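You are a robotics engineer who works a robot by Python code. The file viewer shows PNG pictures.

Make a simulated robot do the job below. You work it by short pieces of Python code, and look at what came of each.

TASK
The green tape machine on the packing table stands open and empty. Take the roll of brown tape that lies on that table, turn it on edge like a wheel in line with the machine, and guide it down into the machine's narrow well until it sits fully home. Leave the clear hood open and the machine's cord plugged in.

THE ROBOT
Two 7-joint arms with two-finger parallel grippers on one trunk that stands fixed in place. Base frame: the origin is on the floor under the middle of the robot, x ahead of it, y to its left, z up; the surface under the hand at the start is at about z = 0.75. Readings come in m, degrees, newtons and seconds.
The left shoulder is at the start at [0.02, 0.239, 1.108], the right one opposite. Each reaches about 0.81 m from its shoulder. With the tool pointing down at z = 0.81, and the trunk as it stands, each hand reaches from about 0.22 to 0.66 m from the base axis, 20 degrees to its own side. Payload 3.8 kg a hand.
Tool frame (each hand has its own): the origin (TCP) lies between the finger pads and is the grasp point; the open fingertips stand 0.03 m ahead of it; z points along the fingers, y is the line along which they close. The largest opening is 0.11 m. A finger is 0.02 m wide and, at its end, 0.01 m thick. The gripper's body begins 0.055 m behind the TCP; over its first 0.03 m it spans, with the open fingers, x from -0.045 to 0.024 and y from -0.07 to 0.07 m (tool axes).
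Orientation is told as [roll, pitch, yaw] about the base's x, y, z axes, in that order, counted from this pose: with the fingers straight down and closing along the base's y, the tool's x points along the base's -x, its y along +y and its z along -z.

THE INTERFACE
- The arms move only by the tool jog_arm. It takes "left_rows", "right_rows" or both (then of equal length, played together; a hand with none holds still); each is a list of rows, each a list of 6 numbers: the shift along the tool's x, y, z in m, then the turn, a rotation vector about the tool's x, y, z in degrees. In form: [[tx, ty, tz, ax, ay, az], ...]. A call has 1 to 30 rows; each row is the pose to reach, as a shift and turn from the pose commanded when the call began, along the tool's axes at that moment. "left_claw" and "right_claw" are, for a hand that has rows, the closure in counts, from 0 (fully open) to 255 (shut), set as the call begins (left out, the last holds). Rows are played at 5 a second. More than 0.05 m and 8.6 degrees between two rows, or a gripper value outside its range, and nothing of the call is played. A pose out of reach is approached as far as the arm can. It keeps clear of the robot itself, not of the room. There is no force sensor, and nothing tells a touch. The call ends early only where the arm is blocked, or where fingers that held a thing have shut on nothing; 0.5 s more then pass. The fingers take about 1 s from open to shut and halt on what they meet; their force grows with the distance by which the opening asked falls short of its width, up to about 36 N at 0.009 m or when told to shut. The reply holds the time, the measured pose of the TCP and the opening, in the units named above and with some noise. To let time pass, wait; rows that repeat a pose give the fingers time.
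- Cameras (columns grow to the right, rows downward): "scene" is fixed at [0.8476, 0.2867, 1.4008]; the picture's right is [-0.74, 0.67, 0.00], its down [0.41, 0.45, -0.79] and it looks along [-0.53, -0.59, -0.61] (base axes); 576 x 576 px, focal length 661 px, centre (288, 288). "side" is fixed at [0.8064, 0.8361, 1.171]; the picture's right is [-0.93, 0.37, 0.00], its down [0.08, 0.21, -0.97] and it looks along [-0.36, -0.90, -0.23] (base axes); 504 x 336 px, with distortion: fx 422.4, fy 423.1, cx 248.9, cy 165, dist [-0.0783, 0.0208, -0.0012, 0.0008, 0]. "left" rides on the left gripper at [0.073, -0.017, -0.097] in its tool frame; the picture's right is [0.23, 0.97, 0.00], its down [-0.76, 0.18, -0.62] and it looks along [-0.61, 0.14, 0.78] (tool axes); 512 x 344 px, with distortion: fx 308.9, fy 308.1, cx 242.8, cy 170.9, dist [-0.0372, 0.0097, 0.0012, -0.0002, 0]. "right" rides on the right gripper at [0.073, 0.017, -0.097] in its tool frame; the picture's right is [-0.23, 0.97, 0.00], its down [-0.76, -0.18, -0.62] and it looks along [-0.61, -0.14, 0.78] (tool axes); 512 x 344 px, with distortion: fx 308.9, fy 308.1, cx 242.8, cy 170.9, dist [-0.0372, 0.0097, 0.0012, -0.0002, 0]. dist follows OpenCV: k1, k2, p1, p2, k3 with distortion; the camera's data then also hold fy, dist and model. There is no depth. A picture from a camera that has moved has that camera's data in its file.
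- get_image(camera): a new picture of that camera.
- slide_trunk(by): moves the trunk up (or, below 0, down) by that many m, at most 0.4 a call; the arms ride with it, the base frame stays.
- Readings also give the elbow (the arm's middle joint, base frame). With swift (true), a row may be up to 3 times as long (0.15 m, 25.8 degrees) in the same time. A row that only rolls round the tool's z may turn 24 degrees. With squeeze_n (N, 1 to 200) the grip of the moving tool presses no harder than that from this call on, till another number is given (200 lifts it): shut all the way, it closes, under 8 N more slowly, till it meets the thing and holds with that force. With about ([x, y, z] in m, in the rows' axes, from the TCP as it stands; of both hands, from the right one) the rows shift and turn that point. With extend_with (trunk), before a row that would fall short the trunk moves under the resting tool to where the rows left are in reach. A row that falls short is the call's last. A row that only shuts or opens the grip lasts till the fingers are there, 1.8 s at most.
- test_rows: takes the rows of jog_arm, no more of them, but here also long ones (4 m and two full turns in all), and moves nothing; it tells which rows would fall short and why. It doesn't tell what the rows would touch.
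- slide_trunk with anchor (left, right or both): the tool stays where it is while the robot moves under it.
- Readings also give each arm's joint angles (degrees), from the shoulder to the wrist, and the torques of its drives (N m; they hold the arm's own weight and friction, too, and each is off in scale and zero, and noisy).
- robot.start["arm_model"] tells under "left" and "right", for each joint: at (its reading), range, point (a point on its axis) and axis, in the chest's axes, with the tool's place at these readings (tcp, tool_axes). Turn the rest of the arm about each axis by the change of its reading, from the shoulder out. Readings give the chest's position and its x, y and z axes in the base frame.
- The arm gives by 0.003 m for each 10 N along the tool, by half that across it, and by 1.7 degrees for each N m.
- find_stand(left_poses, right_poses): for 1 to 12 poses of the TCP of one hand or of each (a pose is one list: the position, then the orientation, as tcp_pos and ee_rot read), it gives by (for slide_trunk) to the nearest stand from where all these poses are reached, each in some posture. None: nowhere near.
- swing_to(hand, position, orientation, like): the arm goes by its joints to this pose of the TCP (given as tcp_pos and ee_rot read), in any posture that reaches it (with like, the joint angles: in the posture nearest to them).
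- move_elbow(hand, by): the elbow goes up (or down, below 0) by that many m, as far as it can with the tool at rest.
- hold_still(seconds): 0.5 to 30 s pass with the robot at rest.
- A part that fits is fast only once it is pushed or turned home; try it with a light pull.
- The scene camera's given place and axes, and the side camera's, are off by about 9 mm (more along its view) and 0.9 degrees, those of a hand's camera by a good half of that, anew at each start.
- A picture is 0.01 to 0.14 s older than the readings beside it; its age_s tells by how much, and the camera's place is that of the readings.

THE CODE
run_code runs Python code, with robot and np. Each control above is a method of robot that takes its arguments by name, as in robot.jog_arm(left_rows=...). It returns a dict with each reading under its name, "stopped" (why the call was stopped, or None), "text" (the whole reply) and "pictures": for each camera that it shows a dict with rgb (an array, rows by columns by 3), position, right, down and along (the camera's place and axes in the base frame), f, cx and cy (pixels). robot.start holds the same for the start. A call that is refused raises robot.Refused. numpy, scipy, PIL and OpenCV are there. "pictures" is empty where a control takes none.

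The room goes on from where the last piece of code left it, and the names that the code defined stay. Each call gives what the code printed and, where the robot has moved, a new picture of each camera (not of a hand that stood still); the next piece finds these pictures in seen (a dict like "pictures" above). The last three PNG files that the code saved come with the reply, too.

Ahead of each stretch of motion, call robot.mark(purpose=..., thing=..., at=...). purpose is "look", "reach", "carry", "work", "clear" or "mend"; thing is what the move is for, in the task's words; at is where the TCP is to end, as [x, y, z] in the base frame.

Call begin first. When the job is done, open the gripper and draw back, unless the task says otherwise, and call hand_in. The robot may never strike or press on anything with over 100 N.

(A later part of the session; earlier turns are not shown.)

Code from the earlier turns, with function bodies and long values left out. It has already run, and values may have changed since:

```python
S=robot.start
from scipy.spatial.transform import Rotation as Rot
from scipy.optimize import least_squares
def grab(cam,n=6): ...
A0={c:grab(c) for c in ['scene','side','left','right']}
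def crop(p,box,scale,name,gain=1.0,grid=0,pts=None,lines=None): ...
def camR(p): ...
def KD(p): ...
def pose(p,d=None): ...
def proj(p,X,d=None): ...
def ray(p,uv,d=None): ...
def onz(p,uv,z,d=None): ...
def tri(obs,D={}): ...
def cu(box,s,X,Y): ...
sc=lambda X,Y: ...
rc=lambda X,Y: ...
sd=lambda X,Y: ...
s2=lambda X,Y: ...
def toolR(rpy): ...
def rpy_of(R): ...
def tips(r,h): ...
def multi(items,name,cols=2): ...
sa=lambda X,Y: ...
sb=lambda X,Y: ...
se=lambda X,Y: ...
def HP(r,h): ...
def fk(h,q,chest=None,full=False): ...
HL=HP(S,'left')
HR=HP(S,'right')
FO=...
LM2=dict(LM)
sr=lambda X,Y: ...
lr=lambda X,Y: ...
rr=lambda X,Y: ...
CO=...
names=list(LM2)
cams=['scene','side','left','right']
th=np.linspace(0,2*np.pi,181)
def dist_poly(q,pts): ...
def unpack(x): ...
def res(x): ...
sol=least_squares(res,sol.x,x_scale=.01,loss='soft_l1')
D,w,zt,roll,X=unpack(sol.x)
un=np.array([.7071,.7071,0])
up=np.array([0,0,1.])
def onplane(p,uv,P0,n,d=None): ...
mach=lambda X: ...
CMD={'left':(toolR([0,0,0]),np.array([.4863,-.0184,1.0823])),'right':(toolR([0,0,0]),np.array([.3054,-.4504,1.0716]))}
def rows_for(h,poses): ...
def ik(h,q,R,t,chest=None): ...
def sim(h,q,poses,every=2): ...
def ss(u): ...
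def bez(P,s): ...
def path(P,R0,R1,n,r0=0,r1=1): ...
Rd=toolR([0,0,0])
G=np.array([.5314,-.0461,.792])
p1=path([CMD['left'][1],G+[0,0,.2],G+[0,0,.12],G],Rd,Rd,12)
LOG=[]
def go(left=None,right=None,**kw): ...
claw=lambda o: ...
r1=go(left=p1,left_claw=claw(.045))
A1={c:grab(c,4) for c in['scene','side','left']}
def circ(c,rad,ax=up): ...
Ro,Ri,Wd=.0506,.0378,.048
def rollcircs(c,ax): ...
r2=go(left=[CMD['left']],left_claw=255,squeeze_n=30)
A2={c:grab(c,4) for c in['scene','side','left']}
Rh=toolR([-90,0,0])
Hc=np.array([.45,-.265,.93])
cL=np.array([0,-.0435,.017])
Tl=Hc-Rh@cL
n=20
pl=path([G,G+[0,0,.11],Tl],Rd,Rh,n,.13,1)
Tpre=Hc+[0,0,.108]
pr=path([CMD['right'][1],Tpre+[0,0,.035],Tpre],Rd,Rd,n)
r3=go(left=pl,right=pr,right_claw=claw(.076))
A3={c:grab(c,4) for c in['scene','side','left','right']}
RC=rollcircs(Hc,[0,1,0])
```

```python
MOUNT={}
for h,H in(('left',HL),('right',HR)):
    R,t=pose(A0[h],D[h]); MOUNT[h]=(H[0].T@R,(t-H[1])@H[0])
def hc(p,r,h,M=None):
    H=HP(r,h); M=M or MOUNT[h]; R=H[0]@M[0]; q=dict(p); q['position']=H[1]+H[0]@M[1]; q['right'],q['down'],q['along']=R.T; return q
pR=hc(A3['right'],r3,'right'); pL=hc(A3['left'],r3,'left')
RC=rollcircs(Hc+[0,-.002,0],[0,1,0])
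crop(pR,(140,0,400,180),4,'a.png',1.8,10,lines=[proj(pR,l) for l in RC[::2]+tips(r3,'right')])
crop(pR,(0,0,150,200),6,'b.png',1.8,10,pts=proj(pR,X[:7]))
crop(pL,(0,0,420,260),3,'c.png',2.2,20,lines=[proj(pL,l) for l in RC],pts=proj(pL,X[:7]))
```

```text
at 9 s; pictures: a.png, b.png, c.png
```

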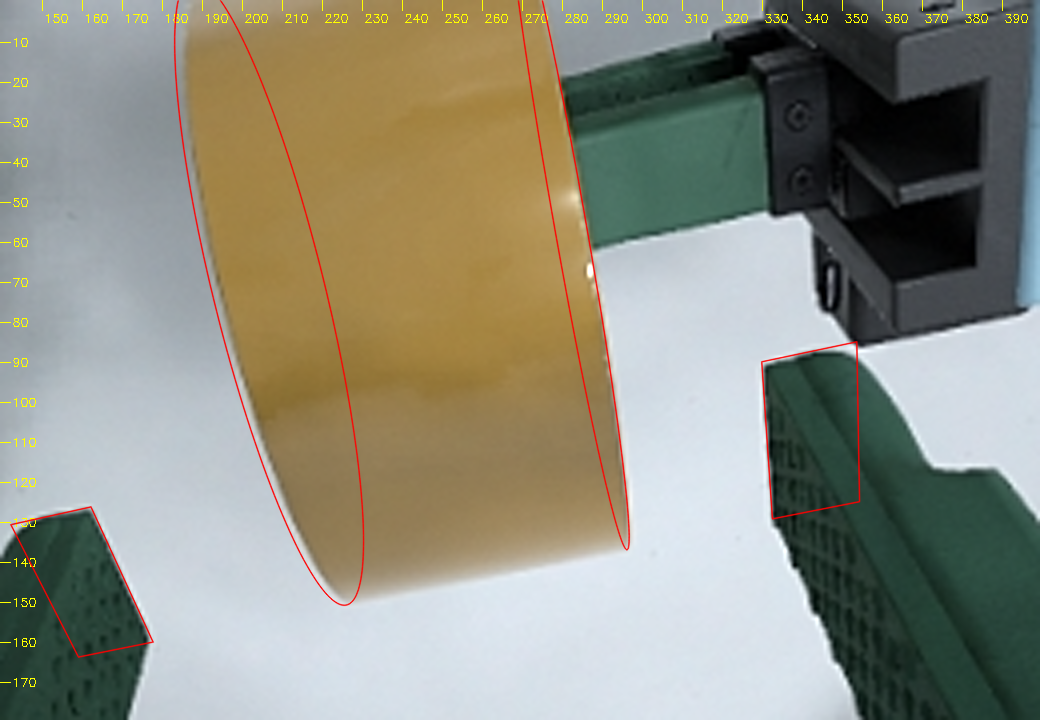

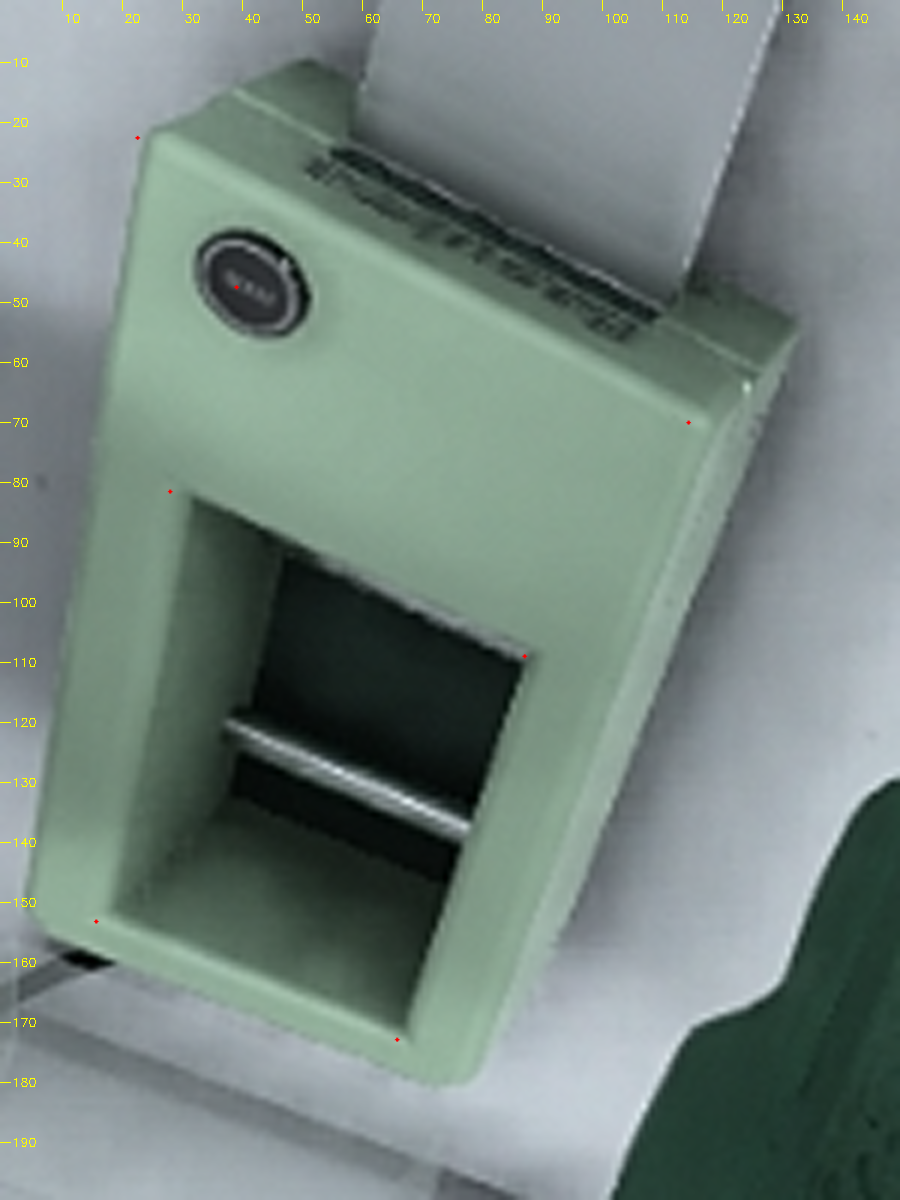

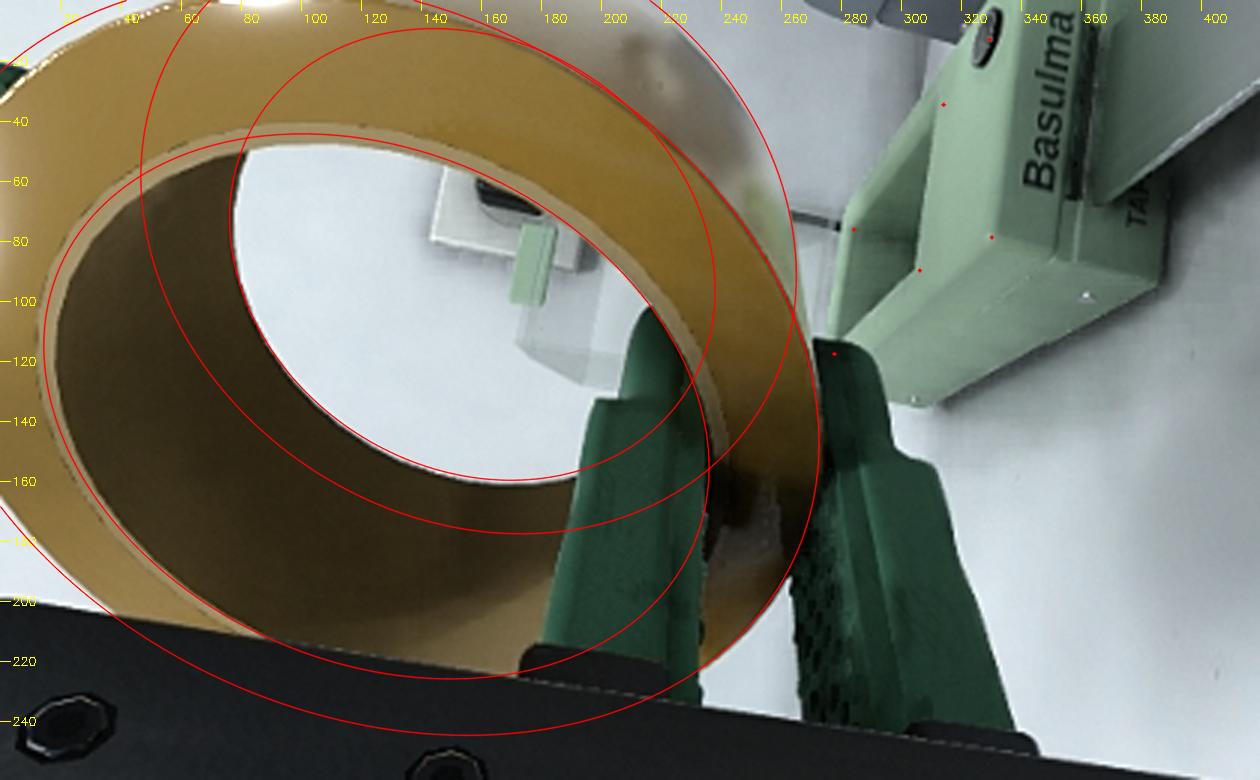

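```python
Tg=Tpre+[.001,.0004,-.057]
robot.mark(purpose='reach',thing='roll of brown tape',at=[float(a) for a in Tg])
r4=go(right=path([Tpre,Tg],Rd,Rd,5))
r5=go(right=[CMD['right']],right_claw=255,squeeze_n=30)
A5={c:grab(c,4) for c in['scene','side','left','right']}
crop(A5['scene'],(160,130,330,320),5,'a.png',1.8,10)
```

```text
t: 10.1
left_tcp_pos: [0.4497, -0.2486, 0.8866]
left_ee_rot: [-90.0, 0.1, 0.2]
left_opening: 0.0145
left_joint angles: [40.7, -11.5, -48.0, 59.6, 106.6, -43.1, 8.5]
left_joint torques: [15.11, -7.56, 2.97, 6.82, 0.91, 0.21, -0.01]
left_elbow: [0.2375, 0.1556, 0.8852]
right_tcp_pos: [0.4492, -0.2651, 0.9803]
right_ee_rot: [0.0, 0.0, 0.1]
right_opening: 0.0763
right_joint angles: [-47.7, 138.5, 42.2, 102.5, 117.9, -69.4, 42.7]
right_joint torques: [8.5, 5.15, 8.06, -1.43, -0.07, 0.17, -0.11]
right_elbow: [0.219, -0.4395, 1.2612]
right joints allow a turn about the tool's z of: [130.0, -220.0]
trunk travel left (down, up): [-0.205, 0.365]
chest position: [0.0006, -0.0002, 1.1082]
chest axes: [[1.0, 0.0, -0.0001], [0.0, 1.0, 0.0], [0.0001, 0.0, 1.0]]
t: 11.2
left_tcp_pos: [0.45, -0.2481, 0.8857]
left_ee_rot: [-90.1, 0.1, 0.2]
left_opening: 0.0145
left_joint angles: [40.6, -11.5, -47.9, 59.7, 106.7, -43.1, 8.3]
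left_joint torques: [15.15, -8.3, 3.24, 6.76, 0.91, 0.33, -0.01]
left_elbow: [0.2375, 0.1556, 0.8852]
right_tcp_pos: [0.4491, -0.2654, 0.9799]
right_ee_rot: [-0.1, 0.0, 0.0]
right_opening: 0.0481
right_joint angles: [-47.7, 138.5, 42.1, 102.6, 117.7, -69.3, 42.8]
right_joint torques: [9.4, 6.51, 7.7, -1.35, 0.37, 0.11, -0.01]
right_elbow: [0.219, -0.4395, 1.2612]
right joints allow a turn about the tool's z of: [130.0, -220.0]
trunk travel left (down, up): [-0.205, 0.365]
chest position: [0.0006, -0.0002, 1.1082]
chest axes: [[1.0, 0.0, -0.0001], [0.0, 1.0, 0.0], [0.0001, 0.0, 1.0]]
at 11 s; pictures: scene, right, side, a.png
```

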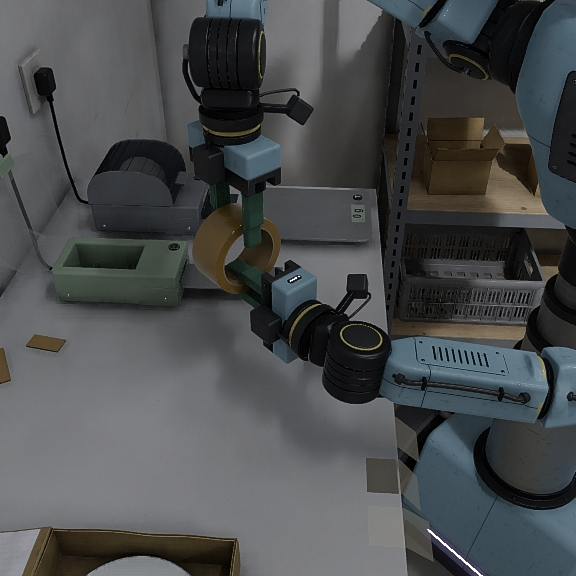

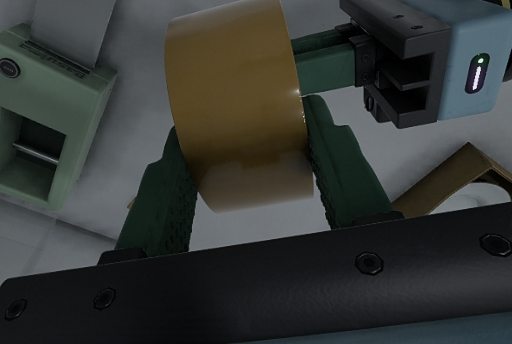

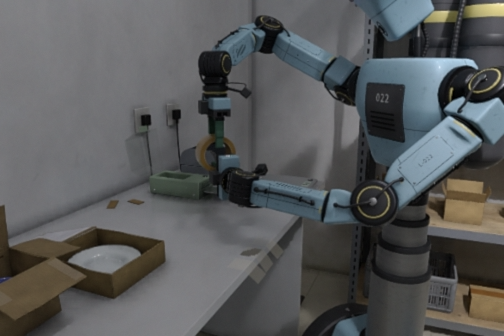

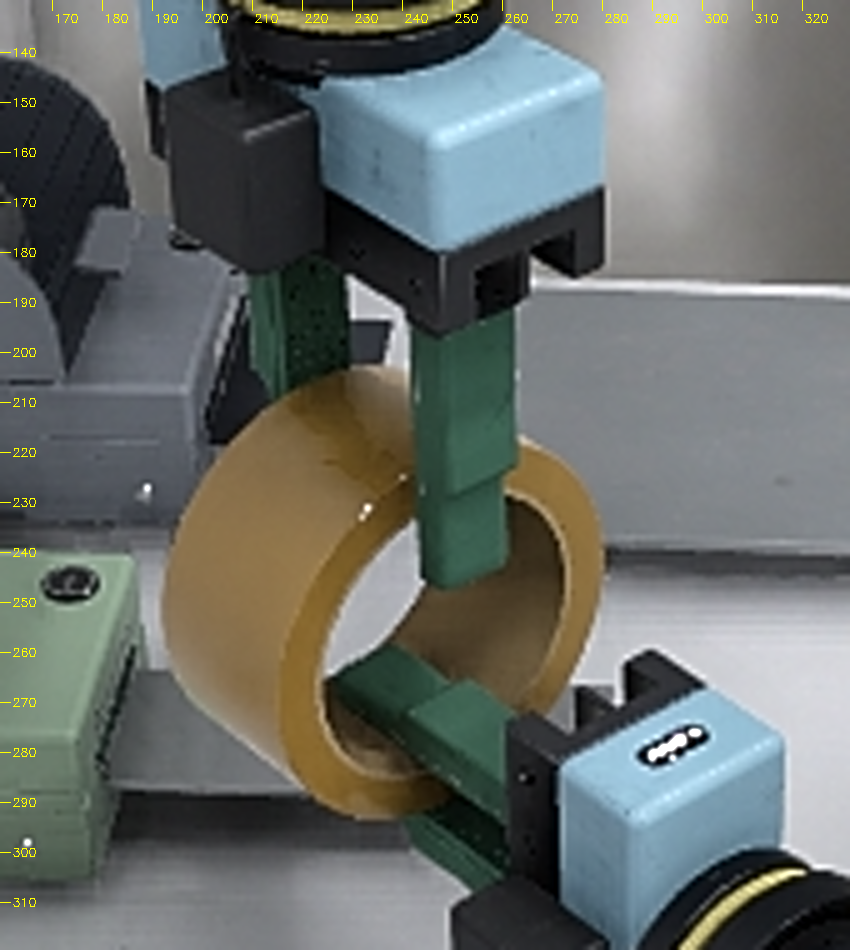

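```python
Tl2=Tl+[0,.11,.01]
robot.mark(purpose='clear',thing='roll of brown tape',at=[float(a) for a in Tl2])
r6=go(left=[CMD['left']]+path([Tl,Tl+[0,.08,0],Tl2],Rh,Rh,7),left_claw=claw(.038))
A6={c:grab(c,5) for c in['scene','side','left','right']}
pR=hc(A6['right'],r6,'right'); pL=hc(A6['left'],r6,'left')
H=HP(r6,'right'); cR=np.array([0,0,.050]); RC=rollcircs(H[1]+H[0]@cR,H[0][:,1])
crop(pR,(0,0,380,260),3,'a.png',1.8,20,lines=[proj(pR,l) for l in RC[::2]+tips(r6,'right')],pts=proj(pR,X[:7]))
crop(A6['scene'],(170,170,300,310),7,'b.png',1.8,10,lines=[proj(A6['scene'],l,D['scene']) for l in RC+tips(r6,'right')])
crop(pL,(0,0,400,260),3,'c.png',2.2,20,lines=[proj(pL,l) for l in RC+tips(r6,'right')],pts=proj(pL,X[:7]))
```

```text
t: 13.4
left_tcp_pos: [0.4505, -0.1387, 0.8951]
left_ee_rot: [-90.0, 0.1, 0.2]
left_opening: 0.0375
left_joint angles: [36.4, 5.6, -46.2, 79.3, 108.4, -46.5, 16.1]
left_joint torques: [13.87, -3.61, 4.05, 5.84, 0.79, 0.2, -0.02]
left_elbow: [0.2278, 0.2488, 0.8613]
right_tcp_pos: [0.4494, -0.2646, 0.9803]
right_ee_rot: [0.0, 0.0, 0.0]
right_opening: 0.0478
right_joint angles: [-47.9, 138.5, 42.1, 102.7, 117.7, -69.2, 42.8]
right_joint torques: [9.2, 6.04, 8.82, -1.88, 0.05, -0.02, -0.03]
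right_elbow: [0.2226, -0.4357, 1.2628]
left joints allow a turn about the tool's z of: [190.0, -180.0]
trunk travel left (down, up): [-0.205, 0.365]
chest position: [0.0002, 0.001, 1.1078]
chest axes: [[1.0, 0.0, -0.0001], [0.0, 1.0, 0.0], [0.0001, 0.0, 1.0]]
at 13 s; pictures: scene, left, side, a.png, b.png, c.png
```

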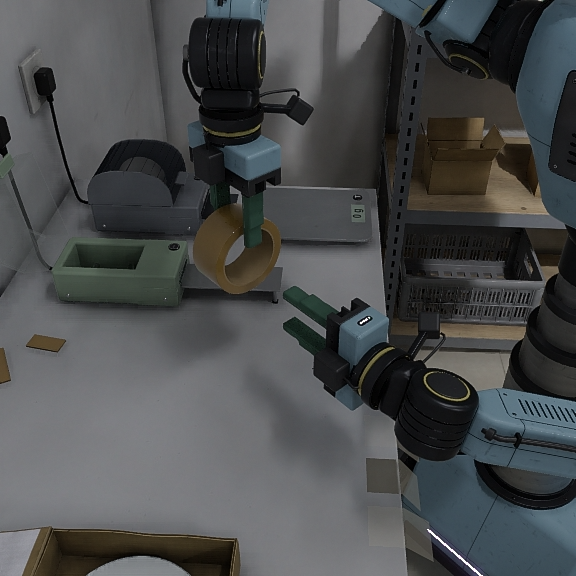

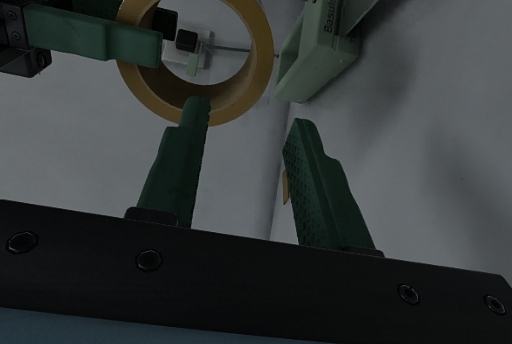

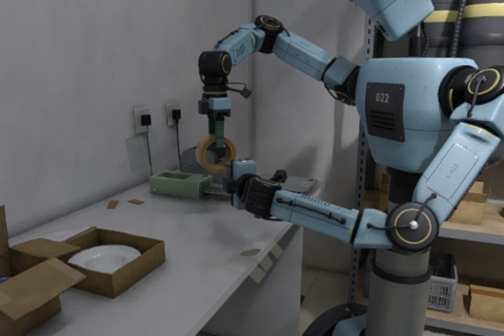

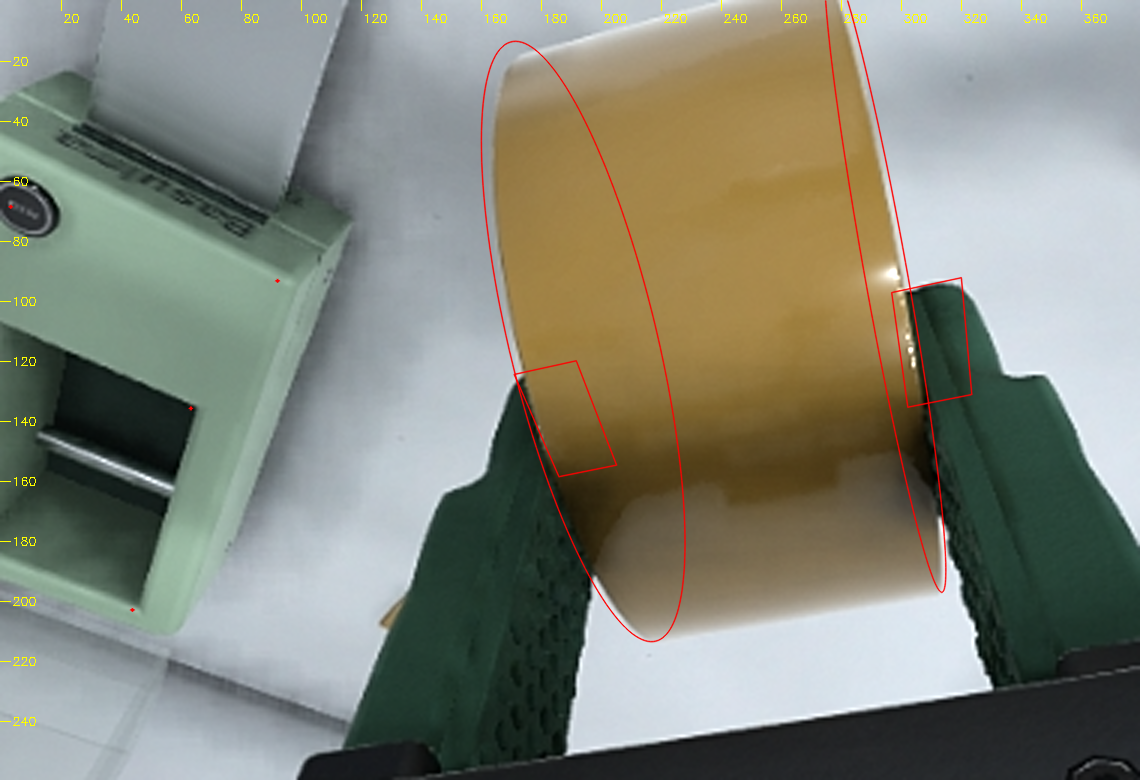

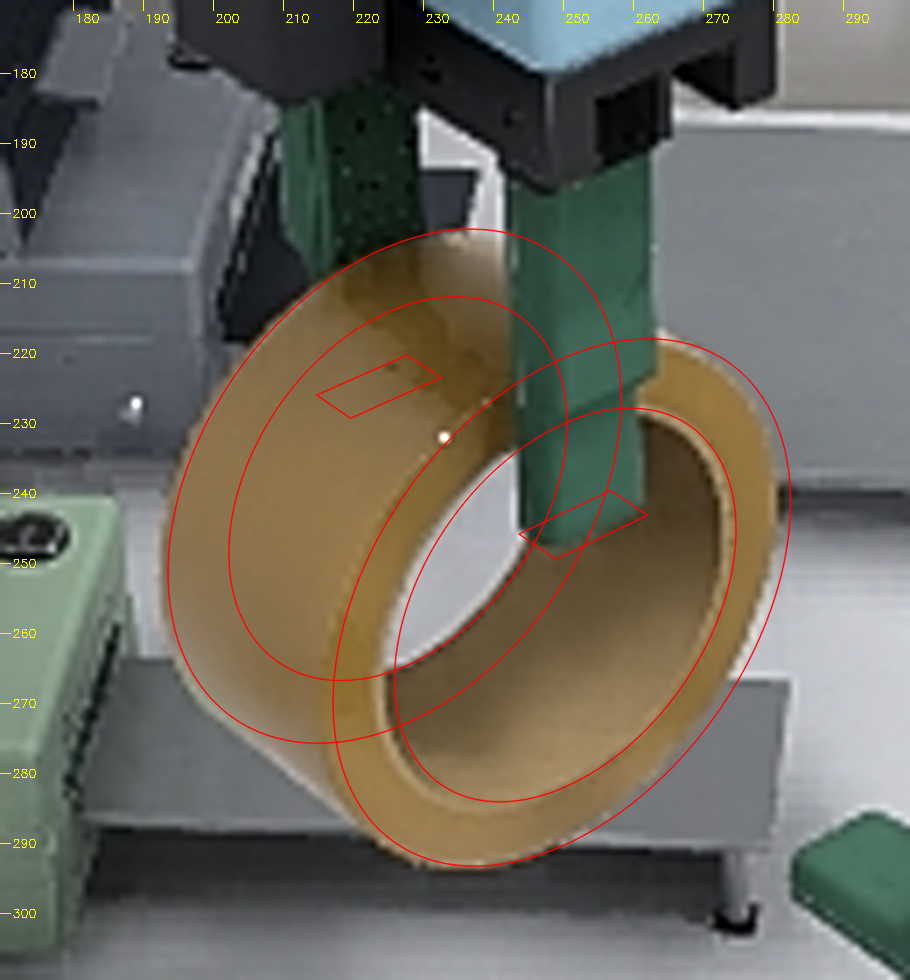

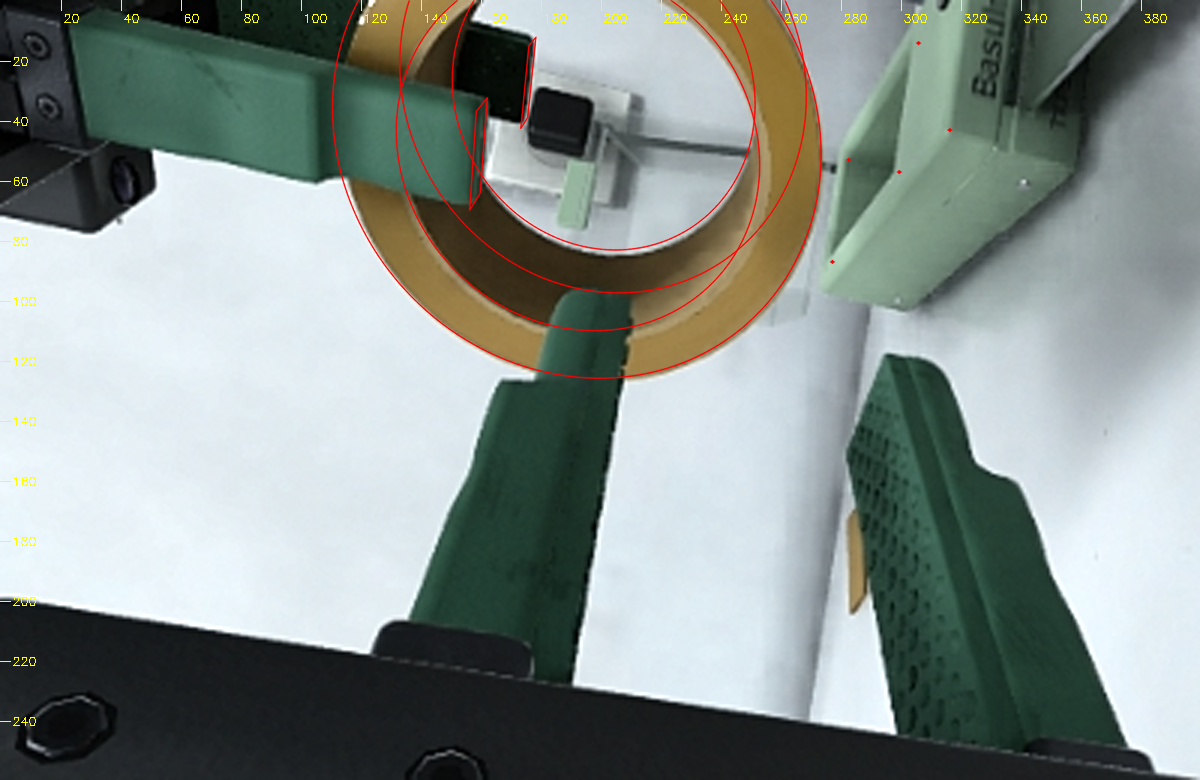

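```python
# joint fit with hand cameras fixed in their tool frames and small per-view pose errors
NOM={}
for h,H,sy in(('left',HL,-1),('right',HR,1)):
    NOM[h]=(H[0].T@camR(A0[h]),np.array([.073,.017*sy,-.097]))
b3=lambda X,Y:cu((0,0),6,X,Y); c3=lambda X,Y:cu((0,0),3,X,Y)
VIEWS={'L0':('left',S),'R0':('right',S),'L1':('left',r1),'R3':('right',r3),'L3':('left',r3),'R6':('right',r6),'L6':('left',r6)}
OBS={k:{({'left':'L0','right':'R0'}.get(c,c)):uv for c,uv in o.items()} for k,o in LM2.items() if k!='box'}
for k in names[:4]: OBS[k].pop('side')
OBS['tray'].pop('side')
for k,uv in{'w_back_far':b3(110,915),'w_front_far':b3(188,491),'w_front_near':b3(531,660),'w_back_near':b3(408,1033),'button':b3(253,284),'top_front_near':b3(702,420),'top_front_far':b3(156,137)}.items(): OBS[k]['R3']=uv
for k,uv in{'w_front_near':c3(197,406),'w_back_near':c3(141,606),'button':c3(24,206),'top_front_near':c3(288,278)}.items(): OBS[k]['R6']=uv
OBS['button']['L3']=c3(985,37)
OBS['t1']['L1']=(394.5,48.5); OBS['t2']['L1']=(403.5,84)
FO2=[('L0','L0',f[3],f[4],f[5]) for f in FO[:4]]+[('R0','R0',f[3],f[4],f[5]) for f in FO[4:8]]+[(f[0],'L0' if f[2] is HL else 'R0',f[3],f[4],f[5]) for f in FO[8:]]
s3=lambda X,Y:cu((150,90),4,X,Y); s6=lambda X,Y:cu((170,170),7,X,Y)
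FO2+=[('scene','R3',(-1,-.038),s3(231,374),1),('scene','R3',(1,-.038),s3(283,355),1),('scene','R3',(-1,.038),s3(393,474),1),('scene','R6',(-1,.024),s6(521,532),1),('scene','L1',(-1,.0224),cu((220,370),6,560,766),1)]
vk=list(VIEWS); nk=list(OBS)
def unpack2(x):
    Dd={c:x[6*i:6*i+6] for i,c in enumerate(cams)}; n=31+6*len(vk)
    return Dd,x[24],x[25],x[26:31],dict(zip(vk,x[31:n].reshape(-1,6))),x[n:].reshape(-1,3)
def vpose(v,E):
    h,r=VIEWS[v]; R,t=HP(r,h); return R@Rot.from_rotvec(E[v][3:]).as_matrix(),t+E[v][:3]
def vcam(v,Dd,E):
    if v in('scene','side'): q=dict(A0[v]); R,t=pose(q,Dd[v])
    else:
        h=VIEWS[v][0]; q=dict(A0[h]); RH,tH=vpose(v,E); Rm,tm=NOM[h]
        R=RH@Rm@Rot.from_rotvec(Dd[h][3:]).as_matrix(); t=tH+RH@(tm+Rm@Dd[h][:3])
    q['position']=t; q['right'],q['down'],q['along']=R.T; return q
def res2(x):
    Dd,w,zt,roll,E,X=unpack2(x); r=[]
    C={v:vcam(v,Dd,E) for v in vk+['scene','side']}
    for c in cams:
        k=1 if c in('scene','side') else .55
        r+=list(Dd[c][:3]/(np.array([.006,.006,.01])*k))+list(Dd[c][3:]/(np.radians(.7)*k))
    for v in vk: r+=list(E[v][:3]/.0008)+list(E[v][3:]/np.radians(.12))
    r+=[(w-.0095)/.001,(zt-.75)/.01,(roll[4]-.048)/.0003]
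    for c,v,(sx,y),uv,s in FO2:
        H=vpose(v,E); r+=list((proj(C[c],H[1]+H[0]@np.array([sx*w,y,.03]))[0]-uv)/s)
    for k,P_ in zip(nk,X):
        for c,uv in OBS[k].items(): r+=list((proj(C[c],P_)[0]-uv)/(.3 if k=='button' else .6))
        if k in('t1','t2','t3'): r.append((P_[2]-zt)/.0005)
        if k in('c1','c2','c3','c4'): r.append((P_[2]-zt-.001)/.001)
    zs=X[:4,2]; r+=list((zs-zs.mean())/.0005)
    cx,cy,Ro_,Ri_,h=roll
    for c,kind,top,pts in CO:
        rad=Ro_ if kind=='o' else Ri_
        q=proj(C[{'left':'L0','right':'R0'}.get(c,c)],np.c_[cx+rad*np.cos(th),cy+rad*np.sin(th),np.full_like(th,zt+h*top)])
        r+=list(dist_poly(q,np.array(pts))/.5)
    return np.array(r)
Xd=dict(zip(names,X))
x0=np.r_[sol.x[:31],np.zeros(6*len(vk)),np.array([Xd[k] for k in nk]).ravel()]
sol2=least_squares(res2,x0,x_scale=.01,max_nfev=12)
D2,w2,zt2,roll2,E2,X2=unpack2(sol2.x)
print(np.sqrt((sol2.fun**2).mean()),np.abs(sol2.fun).max(),zt2,roll2)
for c in cams: print(c,D2[c][:3],np.degrees(D2[c][3:]))
for v in vk: print(v,E2[v][:3])
W2=X2[:4]
for i in range(4):
    d=W2[(i+1)%4]-W2[i]; print(np.linalg.norm(d),np.degrees(np.arctan2(d[1],d[0])))
d=X2[5]-X2[6]; print('front edge',np.degrees(np.arctan2(d[1],d[0])))
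d=W2.mean(0)-(X2[5]+X2[6])/2; print('axis',np.degrees(np.arctan2(d[1],d[0])))
print(W2.mean(0)); WC=W2.mean(0)
C2={v:vcam(v,D2,E2) for v in vk+['scene','side']}
hd,e=tri([('a',C2['L3'],c3(534,264)),('a',C2['L6'],c3(576,194)),('a',C2['scene'],(5,166)),('a',C2['side'],(141,130.5))]); print('hood tab',mach(hd),e)
print('rollers',mach(onplane(C2['scene'],[sc(413,326),sc(693,333),sc(413,303)],WC-un*.030,un)),mach(onplane(C2['R3'],[b3(229,729)],WC-un*.030,un)),mach(onplane(C2['R6'],[c3(42,437)],WC-un*.030,un)))
```

```text
0.47962237698754057 1.7449855236272547 0.7515506799563006 [ 0.5319 -0.0882  0.0505  0.0376  0.0478]
scene [-0.0033 -0.0005  0.0047] [-0.9038 -0.7121 -0.5581]
side [0.001  0.0028 0.0112] [-0.1543  0.6977  0.0599]
left [-0.003   0.0001  0.0037] [ 0.07    0.173  -0.0066]
right [-0.0025 -0.0008  0.0034] [-0.072   0.0597  0.1978]
L0 [-0.0005  0.0001  0.0005]
R0 [0.0004 0.0011 0.0001]
L1 [ 0.0001 -0.0005 -0.0006]
R3 [ 0.0002 -0.0003  0.0001]
L3 [ 0.0002  0.0002 -0.0007]
R6 [-0.0004 -0.0004  0.0006]
L6 [ 0. -0.  0.]
0.11190571903026626 135.42898630538897
0.06390317228057985 44.550059923420285
0.11111158497886608 -44.772946135436634
0.06350418566458138 -134.73826946230733
front edge 44.68587695511064
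axis -44.69429857417313
[ 0.5135 -0.5255  0.8089]
hood tab [[ 0.1187 -0.0005  0.9561]] [0.0015, 0.0025, 0.0027, 0.0056]
rollers [[ 0.0291 -0.03    0.767 ]
 [-0.0283 -0.03    0.768 ]
 [ 0.028  -0.03    0.7728]] [[ 0.0263 -0.03    0.771 ]] [[ 0.028 -0.03   0.769]]
at 13 s; pictures: none, as the robot has not moved
```

```python
yaw=-44.8; ub=np.array([np.cos(np.radians(yaw)),np.sin(np.radians(yaw)),0]); un=np.cross(up,ub)
cR=np.array([-.001,0,.0507]); OFF=np.array([.001,.0009,.0005])
Rw=toolR([0,-10,yaw]); print(Rw[:,2])
Th=np.array([*WC[:2],.870])-Rw@cR+OFF
T0=CMD['right'][1]
pc=path([T0,[*(Th[:2]-ub[:2]*.02),T0[2]+.005],[*Th[:2],T0[2]],Th],Rd,Rw,15,0,.8)
for R,t in pc: print(mach(t+R@cR),np.round(rpy_of(R),1))
print(robot.test_rows(right_rows=rows_for('right',pc+[(Rw,Th-[0,0,.06])]))['text'])
robot.mark(purpose='carry',thing='roll of brown tape',at=[float(a) for a in Th])
r7=go(right=pc)
A7={c:grab(c,5) for c in['scene','side','left','right']}
for h in('left','right'):
    Rm,tm=NOM[h]; MOUNT[h]=(Rm@Rot.from_rotvec(D2[h][3:]).as_matrix(),tm+Rm@D2[h][:3])
def rect(a,b,z): return np.array([[*(WC+ub*a*i+un*b*j)[:2],z] for i,j in((1,1),(1,-1),(-1,-1),(-1,1),(1,1))])
def dens(l,n=10): return np.vstack([np.linspace(a,b,n) for a,b in zip(l[:-1],l[1:])])
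def show(A,r):
    pR=hc(A['right'],r,'right'); pL=hc(A['left'],r,'left'); H=HP(r,'right'); c=H[1]+H[0]@cR; print('roll in machine frame',mach(c))
    RC=rollcircs(c,H[0][:,1]); Wl=[dens(rect(.0557,.0318,.8089))]
    crop(pR,(80,0,400,260),3,'a.png',1.8,20,lines=[proj(pR,l) for l in RC[::2]+Wl],pts=proj(pR,X2[4:7]))
    crop(A['scene'],(30,150,200,315),6,'b.png',1.7,10,lines=[proj(C2['scene'],l) for l in RC[:2]+Wl])
    crop(pL,(190,0,360,120),6,'c.png',2.2,10,lines=[proj(pL,l) for l in RC[::2]+Wl])
show(A7,r7)
```

```text
[ 0.1232 -0.1224 -0.9848]
[[-0.2242  0.1397  0.9304]] [-0.1 -0.2 -0.9]
[[-0.215   0.1337  0.9306]] [-0.3 -0.7 -3.3]
[[-0.2008  0.1245  0.9309]] [-0.5 -1.5 -7. ]
[[-0.1825  0.1125  0.9314]] [ -0.8  -2.5 -11.6]
[[-0.1609  0.0985  0.9318]] [ -0.9  -3.7 -16.8]
[[-0.137   0.0829  0.932 ]] [ -1.   -5.  -22.3]
[[-0.1117  0.0666  0.932 ]] [ -0.9  -6.3 -27.9]
[[-0.0858  0.0501  0.9314]] [ -0.8  -7.5 -33.1]
[[-0.0604  0.0342  0.9297]] [ -0.5  -8.5 -37.7]
[[-0.0365  0.0198  0.9257]] [ -0.3  -9.3 -41.4]
[[-0.0158  0.0083  0.917 ]] [ -0.1  -9.8 -43.9]
[[-0.0037  0.0025  0.9009]] [  0.  -10.  -44.8]
[[-0.0005  0.0014  0.8849]] [  0.  -10.  -44.8]
[[0.     0.0013 0.8743]] [  0.  -10.  -44.8]
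[[0.0001 0.0013 0.8705]] [  0.  -10.  -44.8]
every row is in reach
t: 16.9
left_tcp_pos: [0.4506, -0.1387, 0.895]
left_ee_rot: [-90.1, 0.1, 0.2]
left_opening: 0.0375
left_joint angles: [36.4, 5.6, -46.1, 79.2, 108.5, -46.6, 16.0]
left_joint torques: [14.22, -4.1, 3.69, 5.69, 0.69, 0.28, -0.03]
left_elbow: [0.2278, 0.2488, 0.8613]
right_tcp_pos: [0.509, -0.5169, 0.9199]
right_ee_rot: [0.1, -10.0, -44.8]
right_opening: 0.0478
right_joint angles: [-55.4, 126.5, 30.3, 74.1, 110.9, -62.0, 52.6]
right_joint torques: [10.1, 10.62, 7.92, -1.79, -0.13, 0.11, -0.05]
right_elbow: [0.2015, -0.4898, 1.2028]
right joints allow a turn about the tool's z of: [130.0, -220.0]
trunk travel left (down, up): [-0.205, 0.365]
chest position: [0.0002, 0.0009, 1.1077]
chest axes: [[1.0, 0.0, -0.0001], [0.0, 1.0, 0.0001], [0.0001, -0.0001, 1.0]]
roll in machine frame [[0.0005 0.003  0.8701]]
at 17 s; pictures: scene, right, side, a.png, b.png, c.png
```

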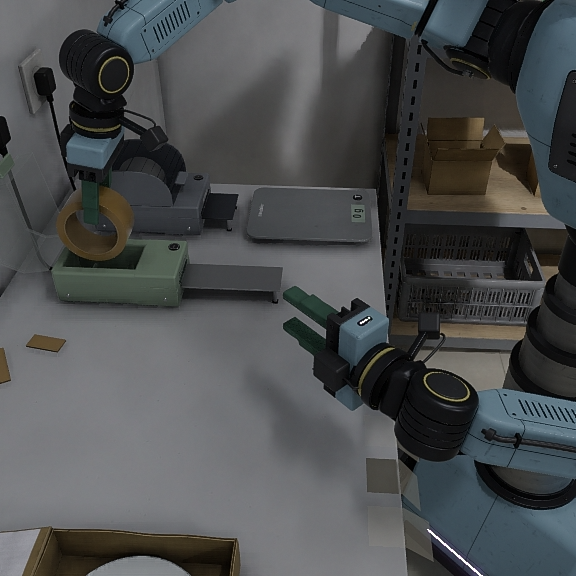

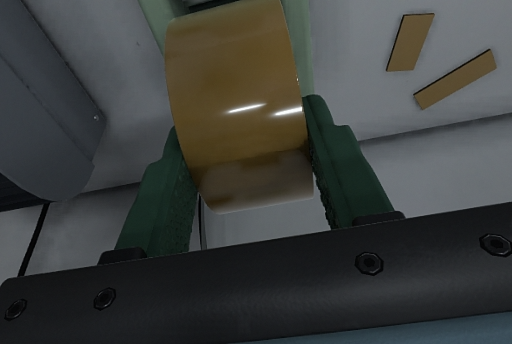

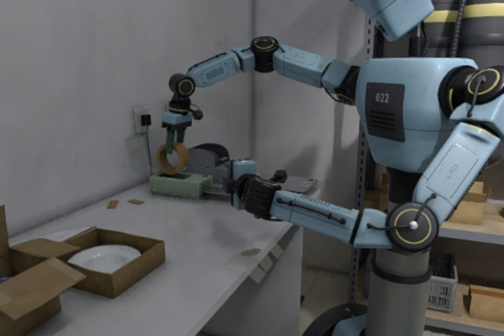

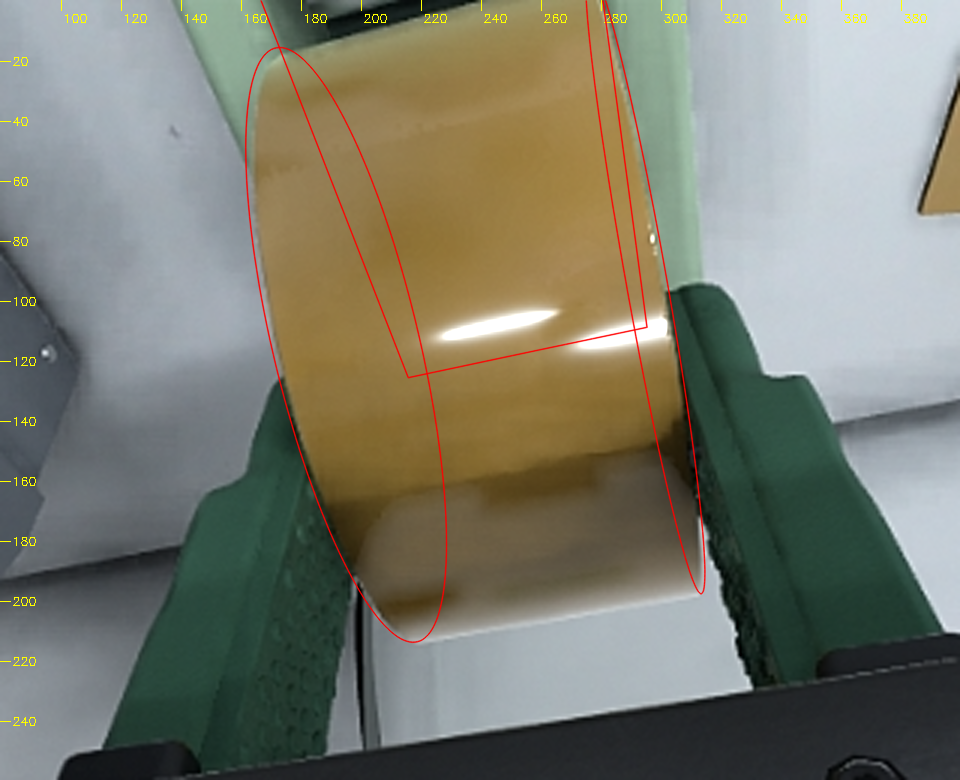

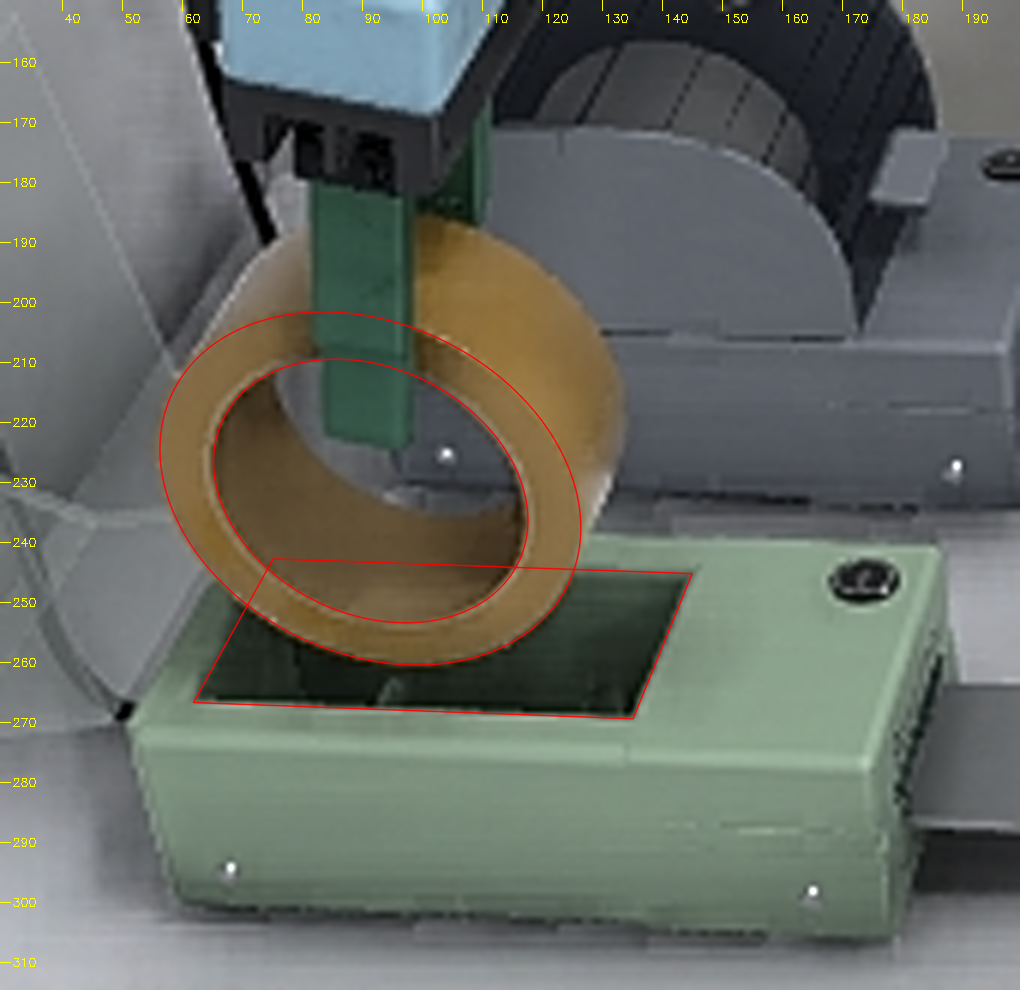

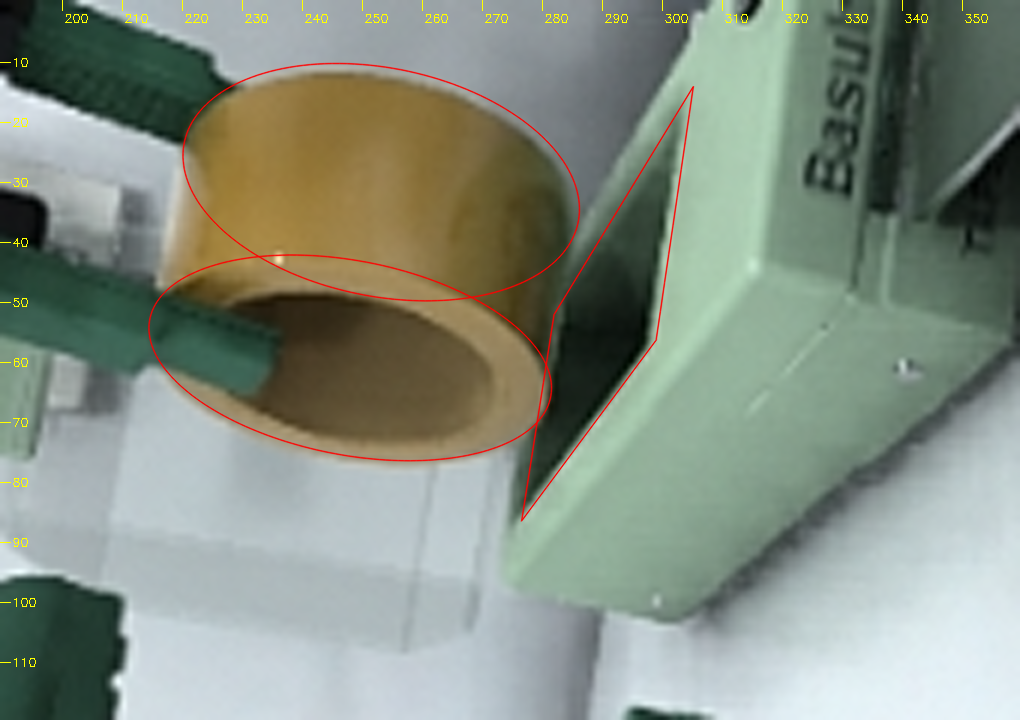

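```python
pR=hc(A7['right'],r7,'right'); a7=lambda X,Y:cu((80,0),3,X,Y)
print('outer edges',mach(onz(pR,[a7(176,5),a7(243,158),a7(688,5),a7(701,278)],.807)))
print('scrap',proj(pR,X2[7:11]))
multi([(pR,(130,0,210,60),7,1.8,10),(pR,(260,0,340,100),7,1.8,10),(pR,(370,0,450,85),7,1.8,10,proj(pR,X2[7:11]))],'a.png',3)
p3=C2['R3']; print('outer edges R3',mach(onz(p3,[b3(143,150),b3(28,890)],.807)))
p0=C2['R0']; print('outer edges R0',mach(onz(p0,[rc(905,442),rc(440,985)],.807)))
print('well floor corners',mach(onplane(p0,[rc(404,803)],WC+ub*.0548,ub)),mach(onplane(p3,[b3(229,797)],WC+ub*.0548,ub)))
```

```text
outer edges [[-0.0439 -0.0483  0.807 ]
 [-0.0115 -0.0488  0.807 ]
 [-0.0196  0.0483  0.807 ]
 [ 0.0457  0.0467  0.807 ]]
scrap [[386.523   69.4733]
 [404.1395  12.7539]
 [435.5851  11.0712]
 [414.4087  67.5414]]
outer edges R3 [[-0.1137 -0.0487  0.807 ]
 [ 0.0593 -0.0485  0.807 ]]
outer edges R0 [[-0.1141  0.0478  0.807 ]
 [ 0.0622  0.0466  0.807 ]]
well floor corners [[0.0548 0.0307 0.7582]] [[ 0.0548 -0.0307  0.7605]]
at 17 s; pictures: a.png
```

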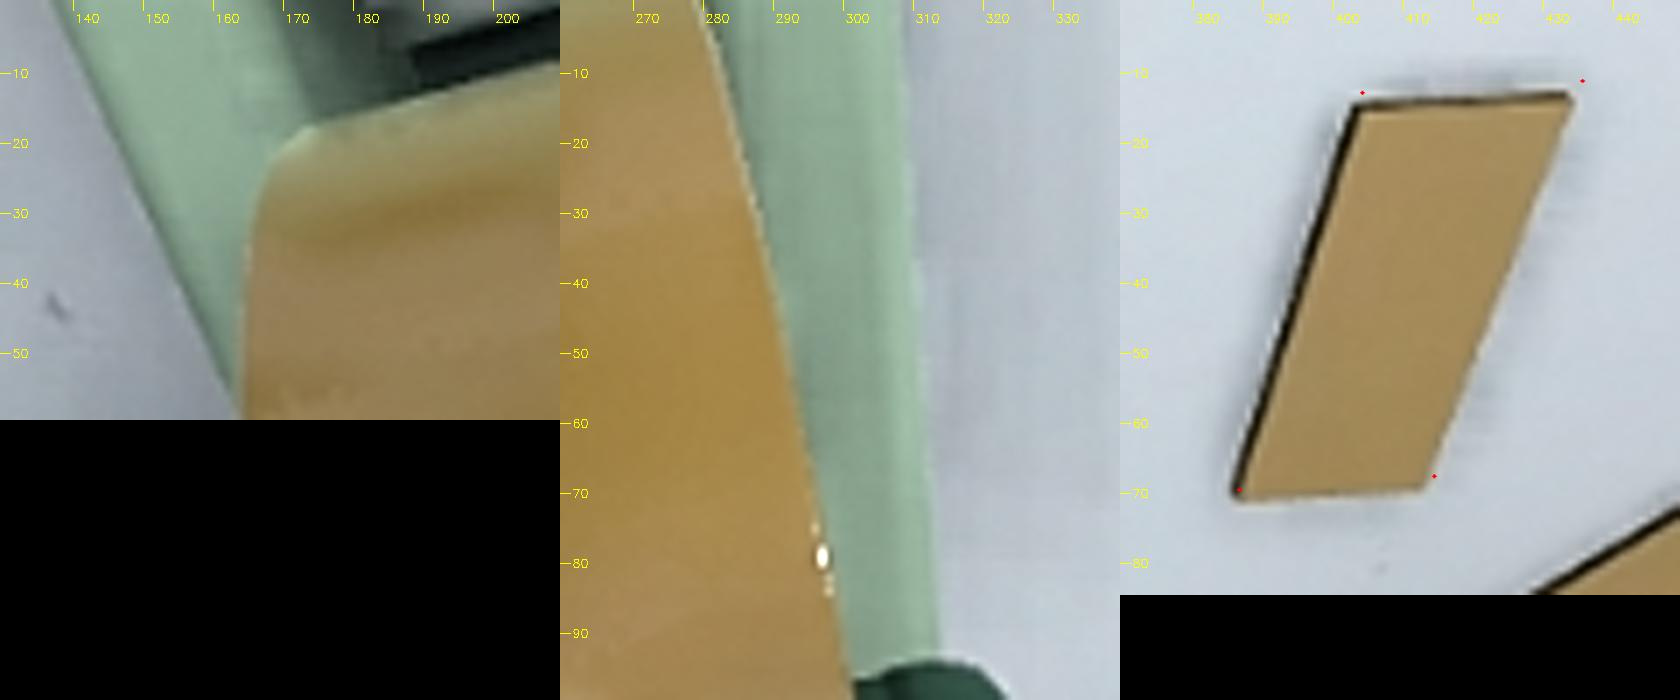

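```python
Ts=Th-un*.0031+[0,0,-.0565]
robot.mark(purpose='carry',thing='roll of brown tape',at=[float(a) for a in Ts])
pd=path([Th,[*Ts[:2],Th[2]-.004],[*Ts[:2],Th[2]-.012],Ts],Rw,Rw,10)
r8=go(right=pd)
A8={c:grab(c,5) for c in['scene','side','left','right']}
def force(ra,rb,h='right'):
    RR,T,pts,ax=fk(h,rb[h+'_joint angles'],rb['chest position'],True)
    J=np.cross(ax,T-pts); d=np.array(rb[h+'_joint torques'])-np.array(ra[h+'_joint torques'])
    return -np.linalg.lstsq(J,d,rcond=None)[0]
print('force on hand',force(r7,r8))
show(A8,r8)
```

```text
t: 19.3
left_tcp_pos: [0.4505, -0.1385, 0.895]
left_ee_rot: [-90.1, 0.1, 0.2]
left_opening: 0.0375
left_joint angles: [36.4, 5.6, -46.1, 79.2, 108.5, -46.6, 16.0]
left_joint torques: [14.41, -3.92, 3.69, 5.96, 0.7, 0.25, 0.01]
left_elbow: [0.2278, 0.2488, 0.8613]
right_tcp_pos: [0.5062, -0.5199, 0.8646]
right_ee_rot: [-0.3, -10.0, -44.8]
right_opening: 0.0478
right_joint angles: [-61.7, 127.6, 28.1, 73.2, 111.9, -54.4, 52.7]
right_joint torques: [9.27, 8.56, 6.43, -1.33, -0.28, 0.2, -0.13]
right_elbow: [0.2131, -0.4835, 1.1835]
right joints allow a turn about the tool's z of: [140.0, -220.0]
trunk travel left (down, up): [-0.205, 0.365]
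chest position: [0.0001, 0.0012, 1.1076]
chest axes: [[1.0, 0.0, 0.0], [0.0, 1.0, -0.0002], [0.0, 0.0002, 1.0]]
force on hand [3.2758 1.7317 0.6518]
roll in machine frame [[ 0.0006 -0.0014  0.8148]]
at 19 s; pictures: scene, right, side, a.png, b.png, c.png
```

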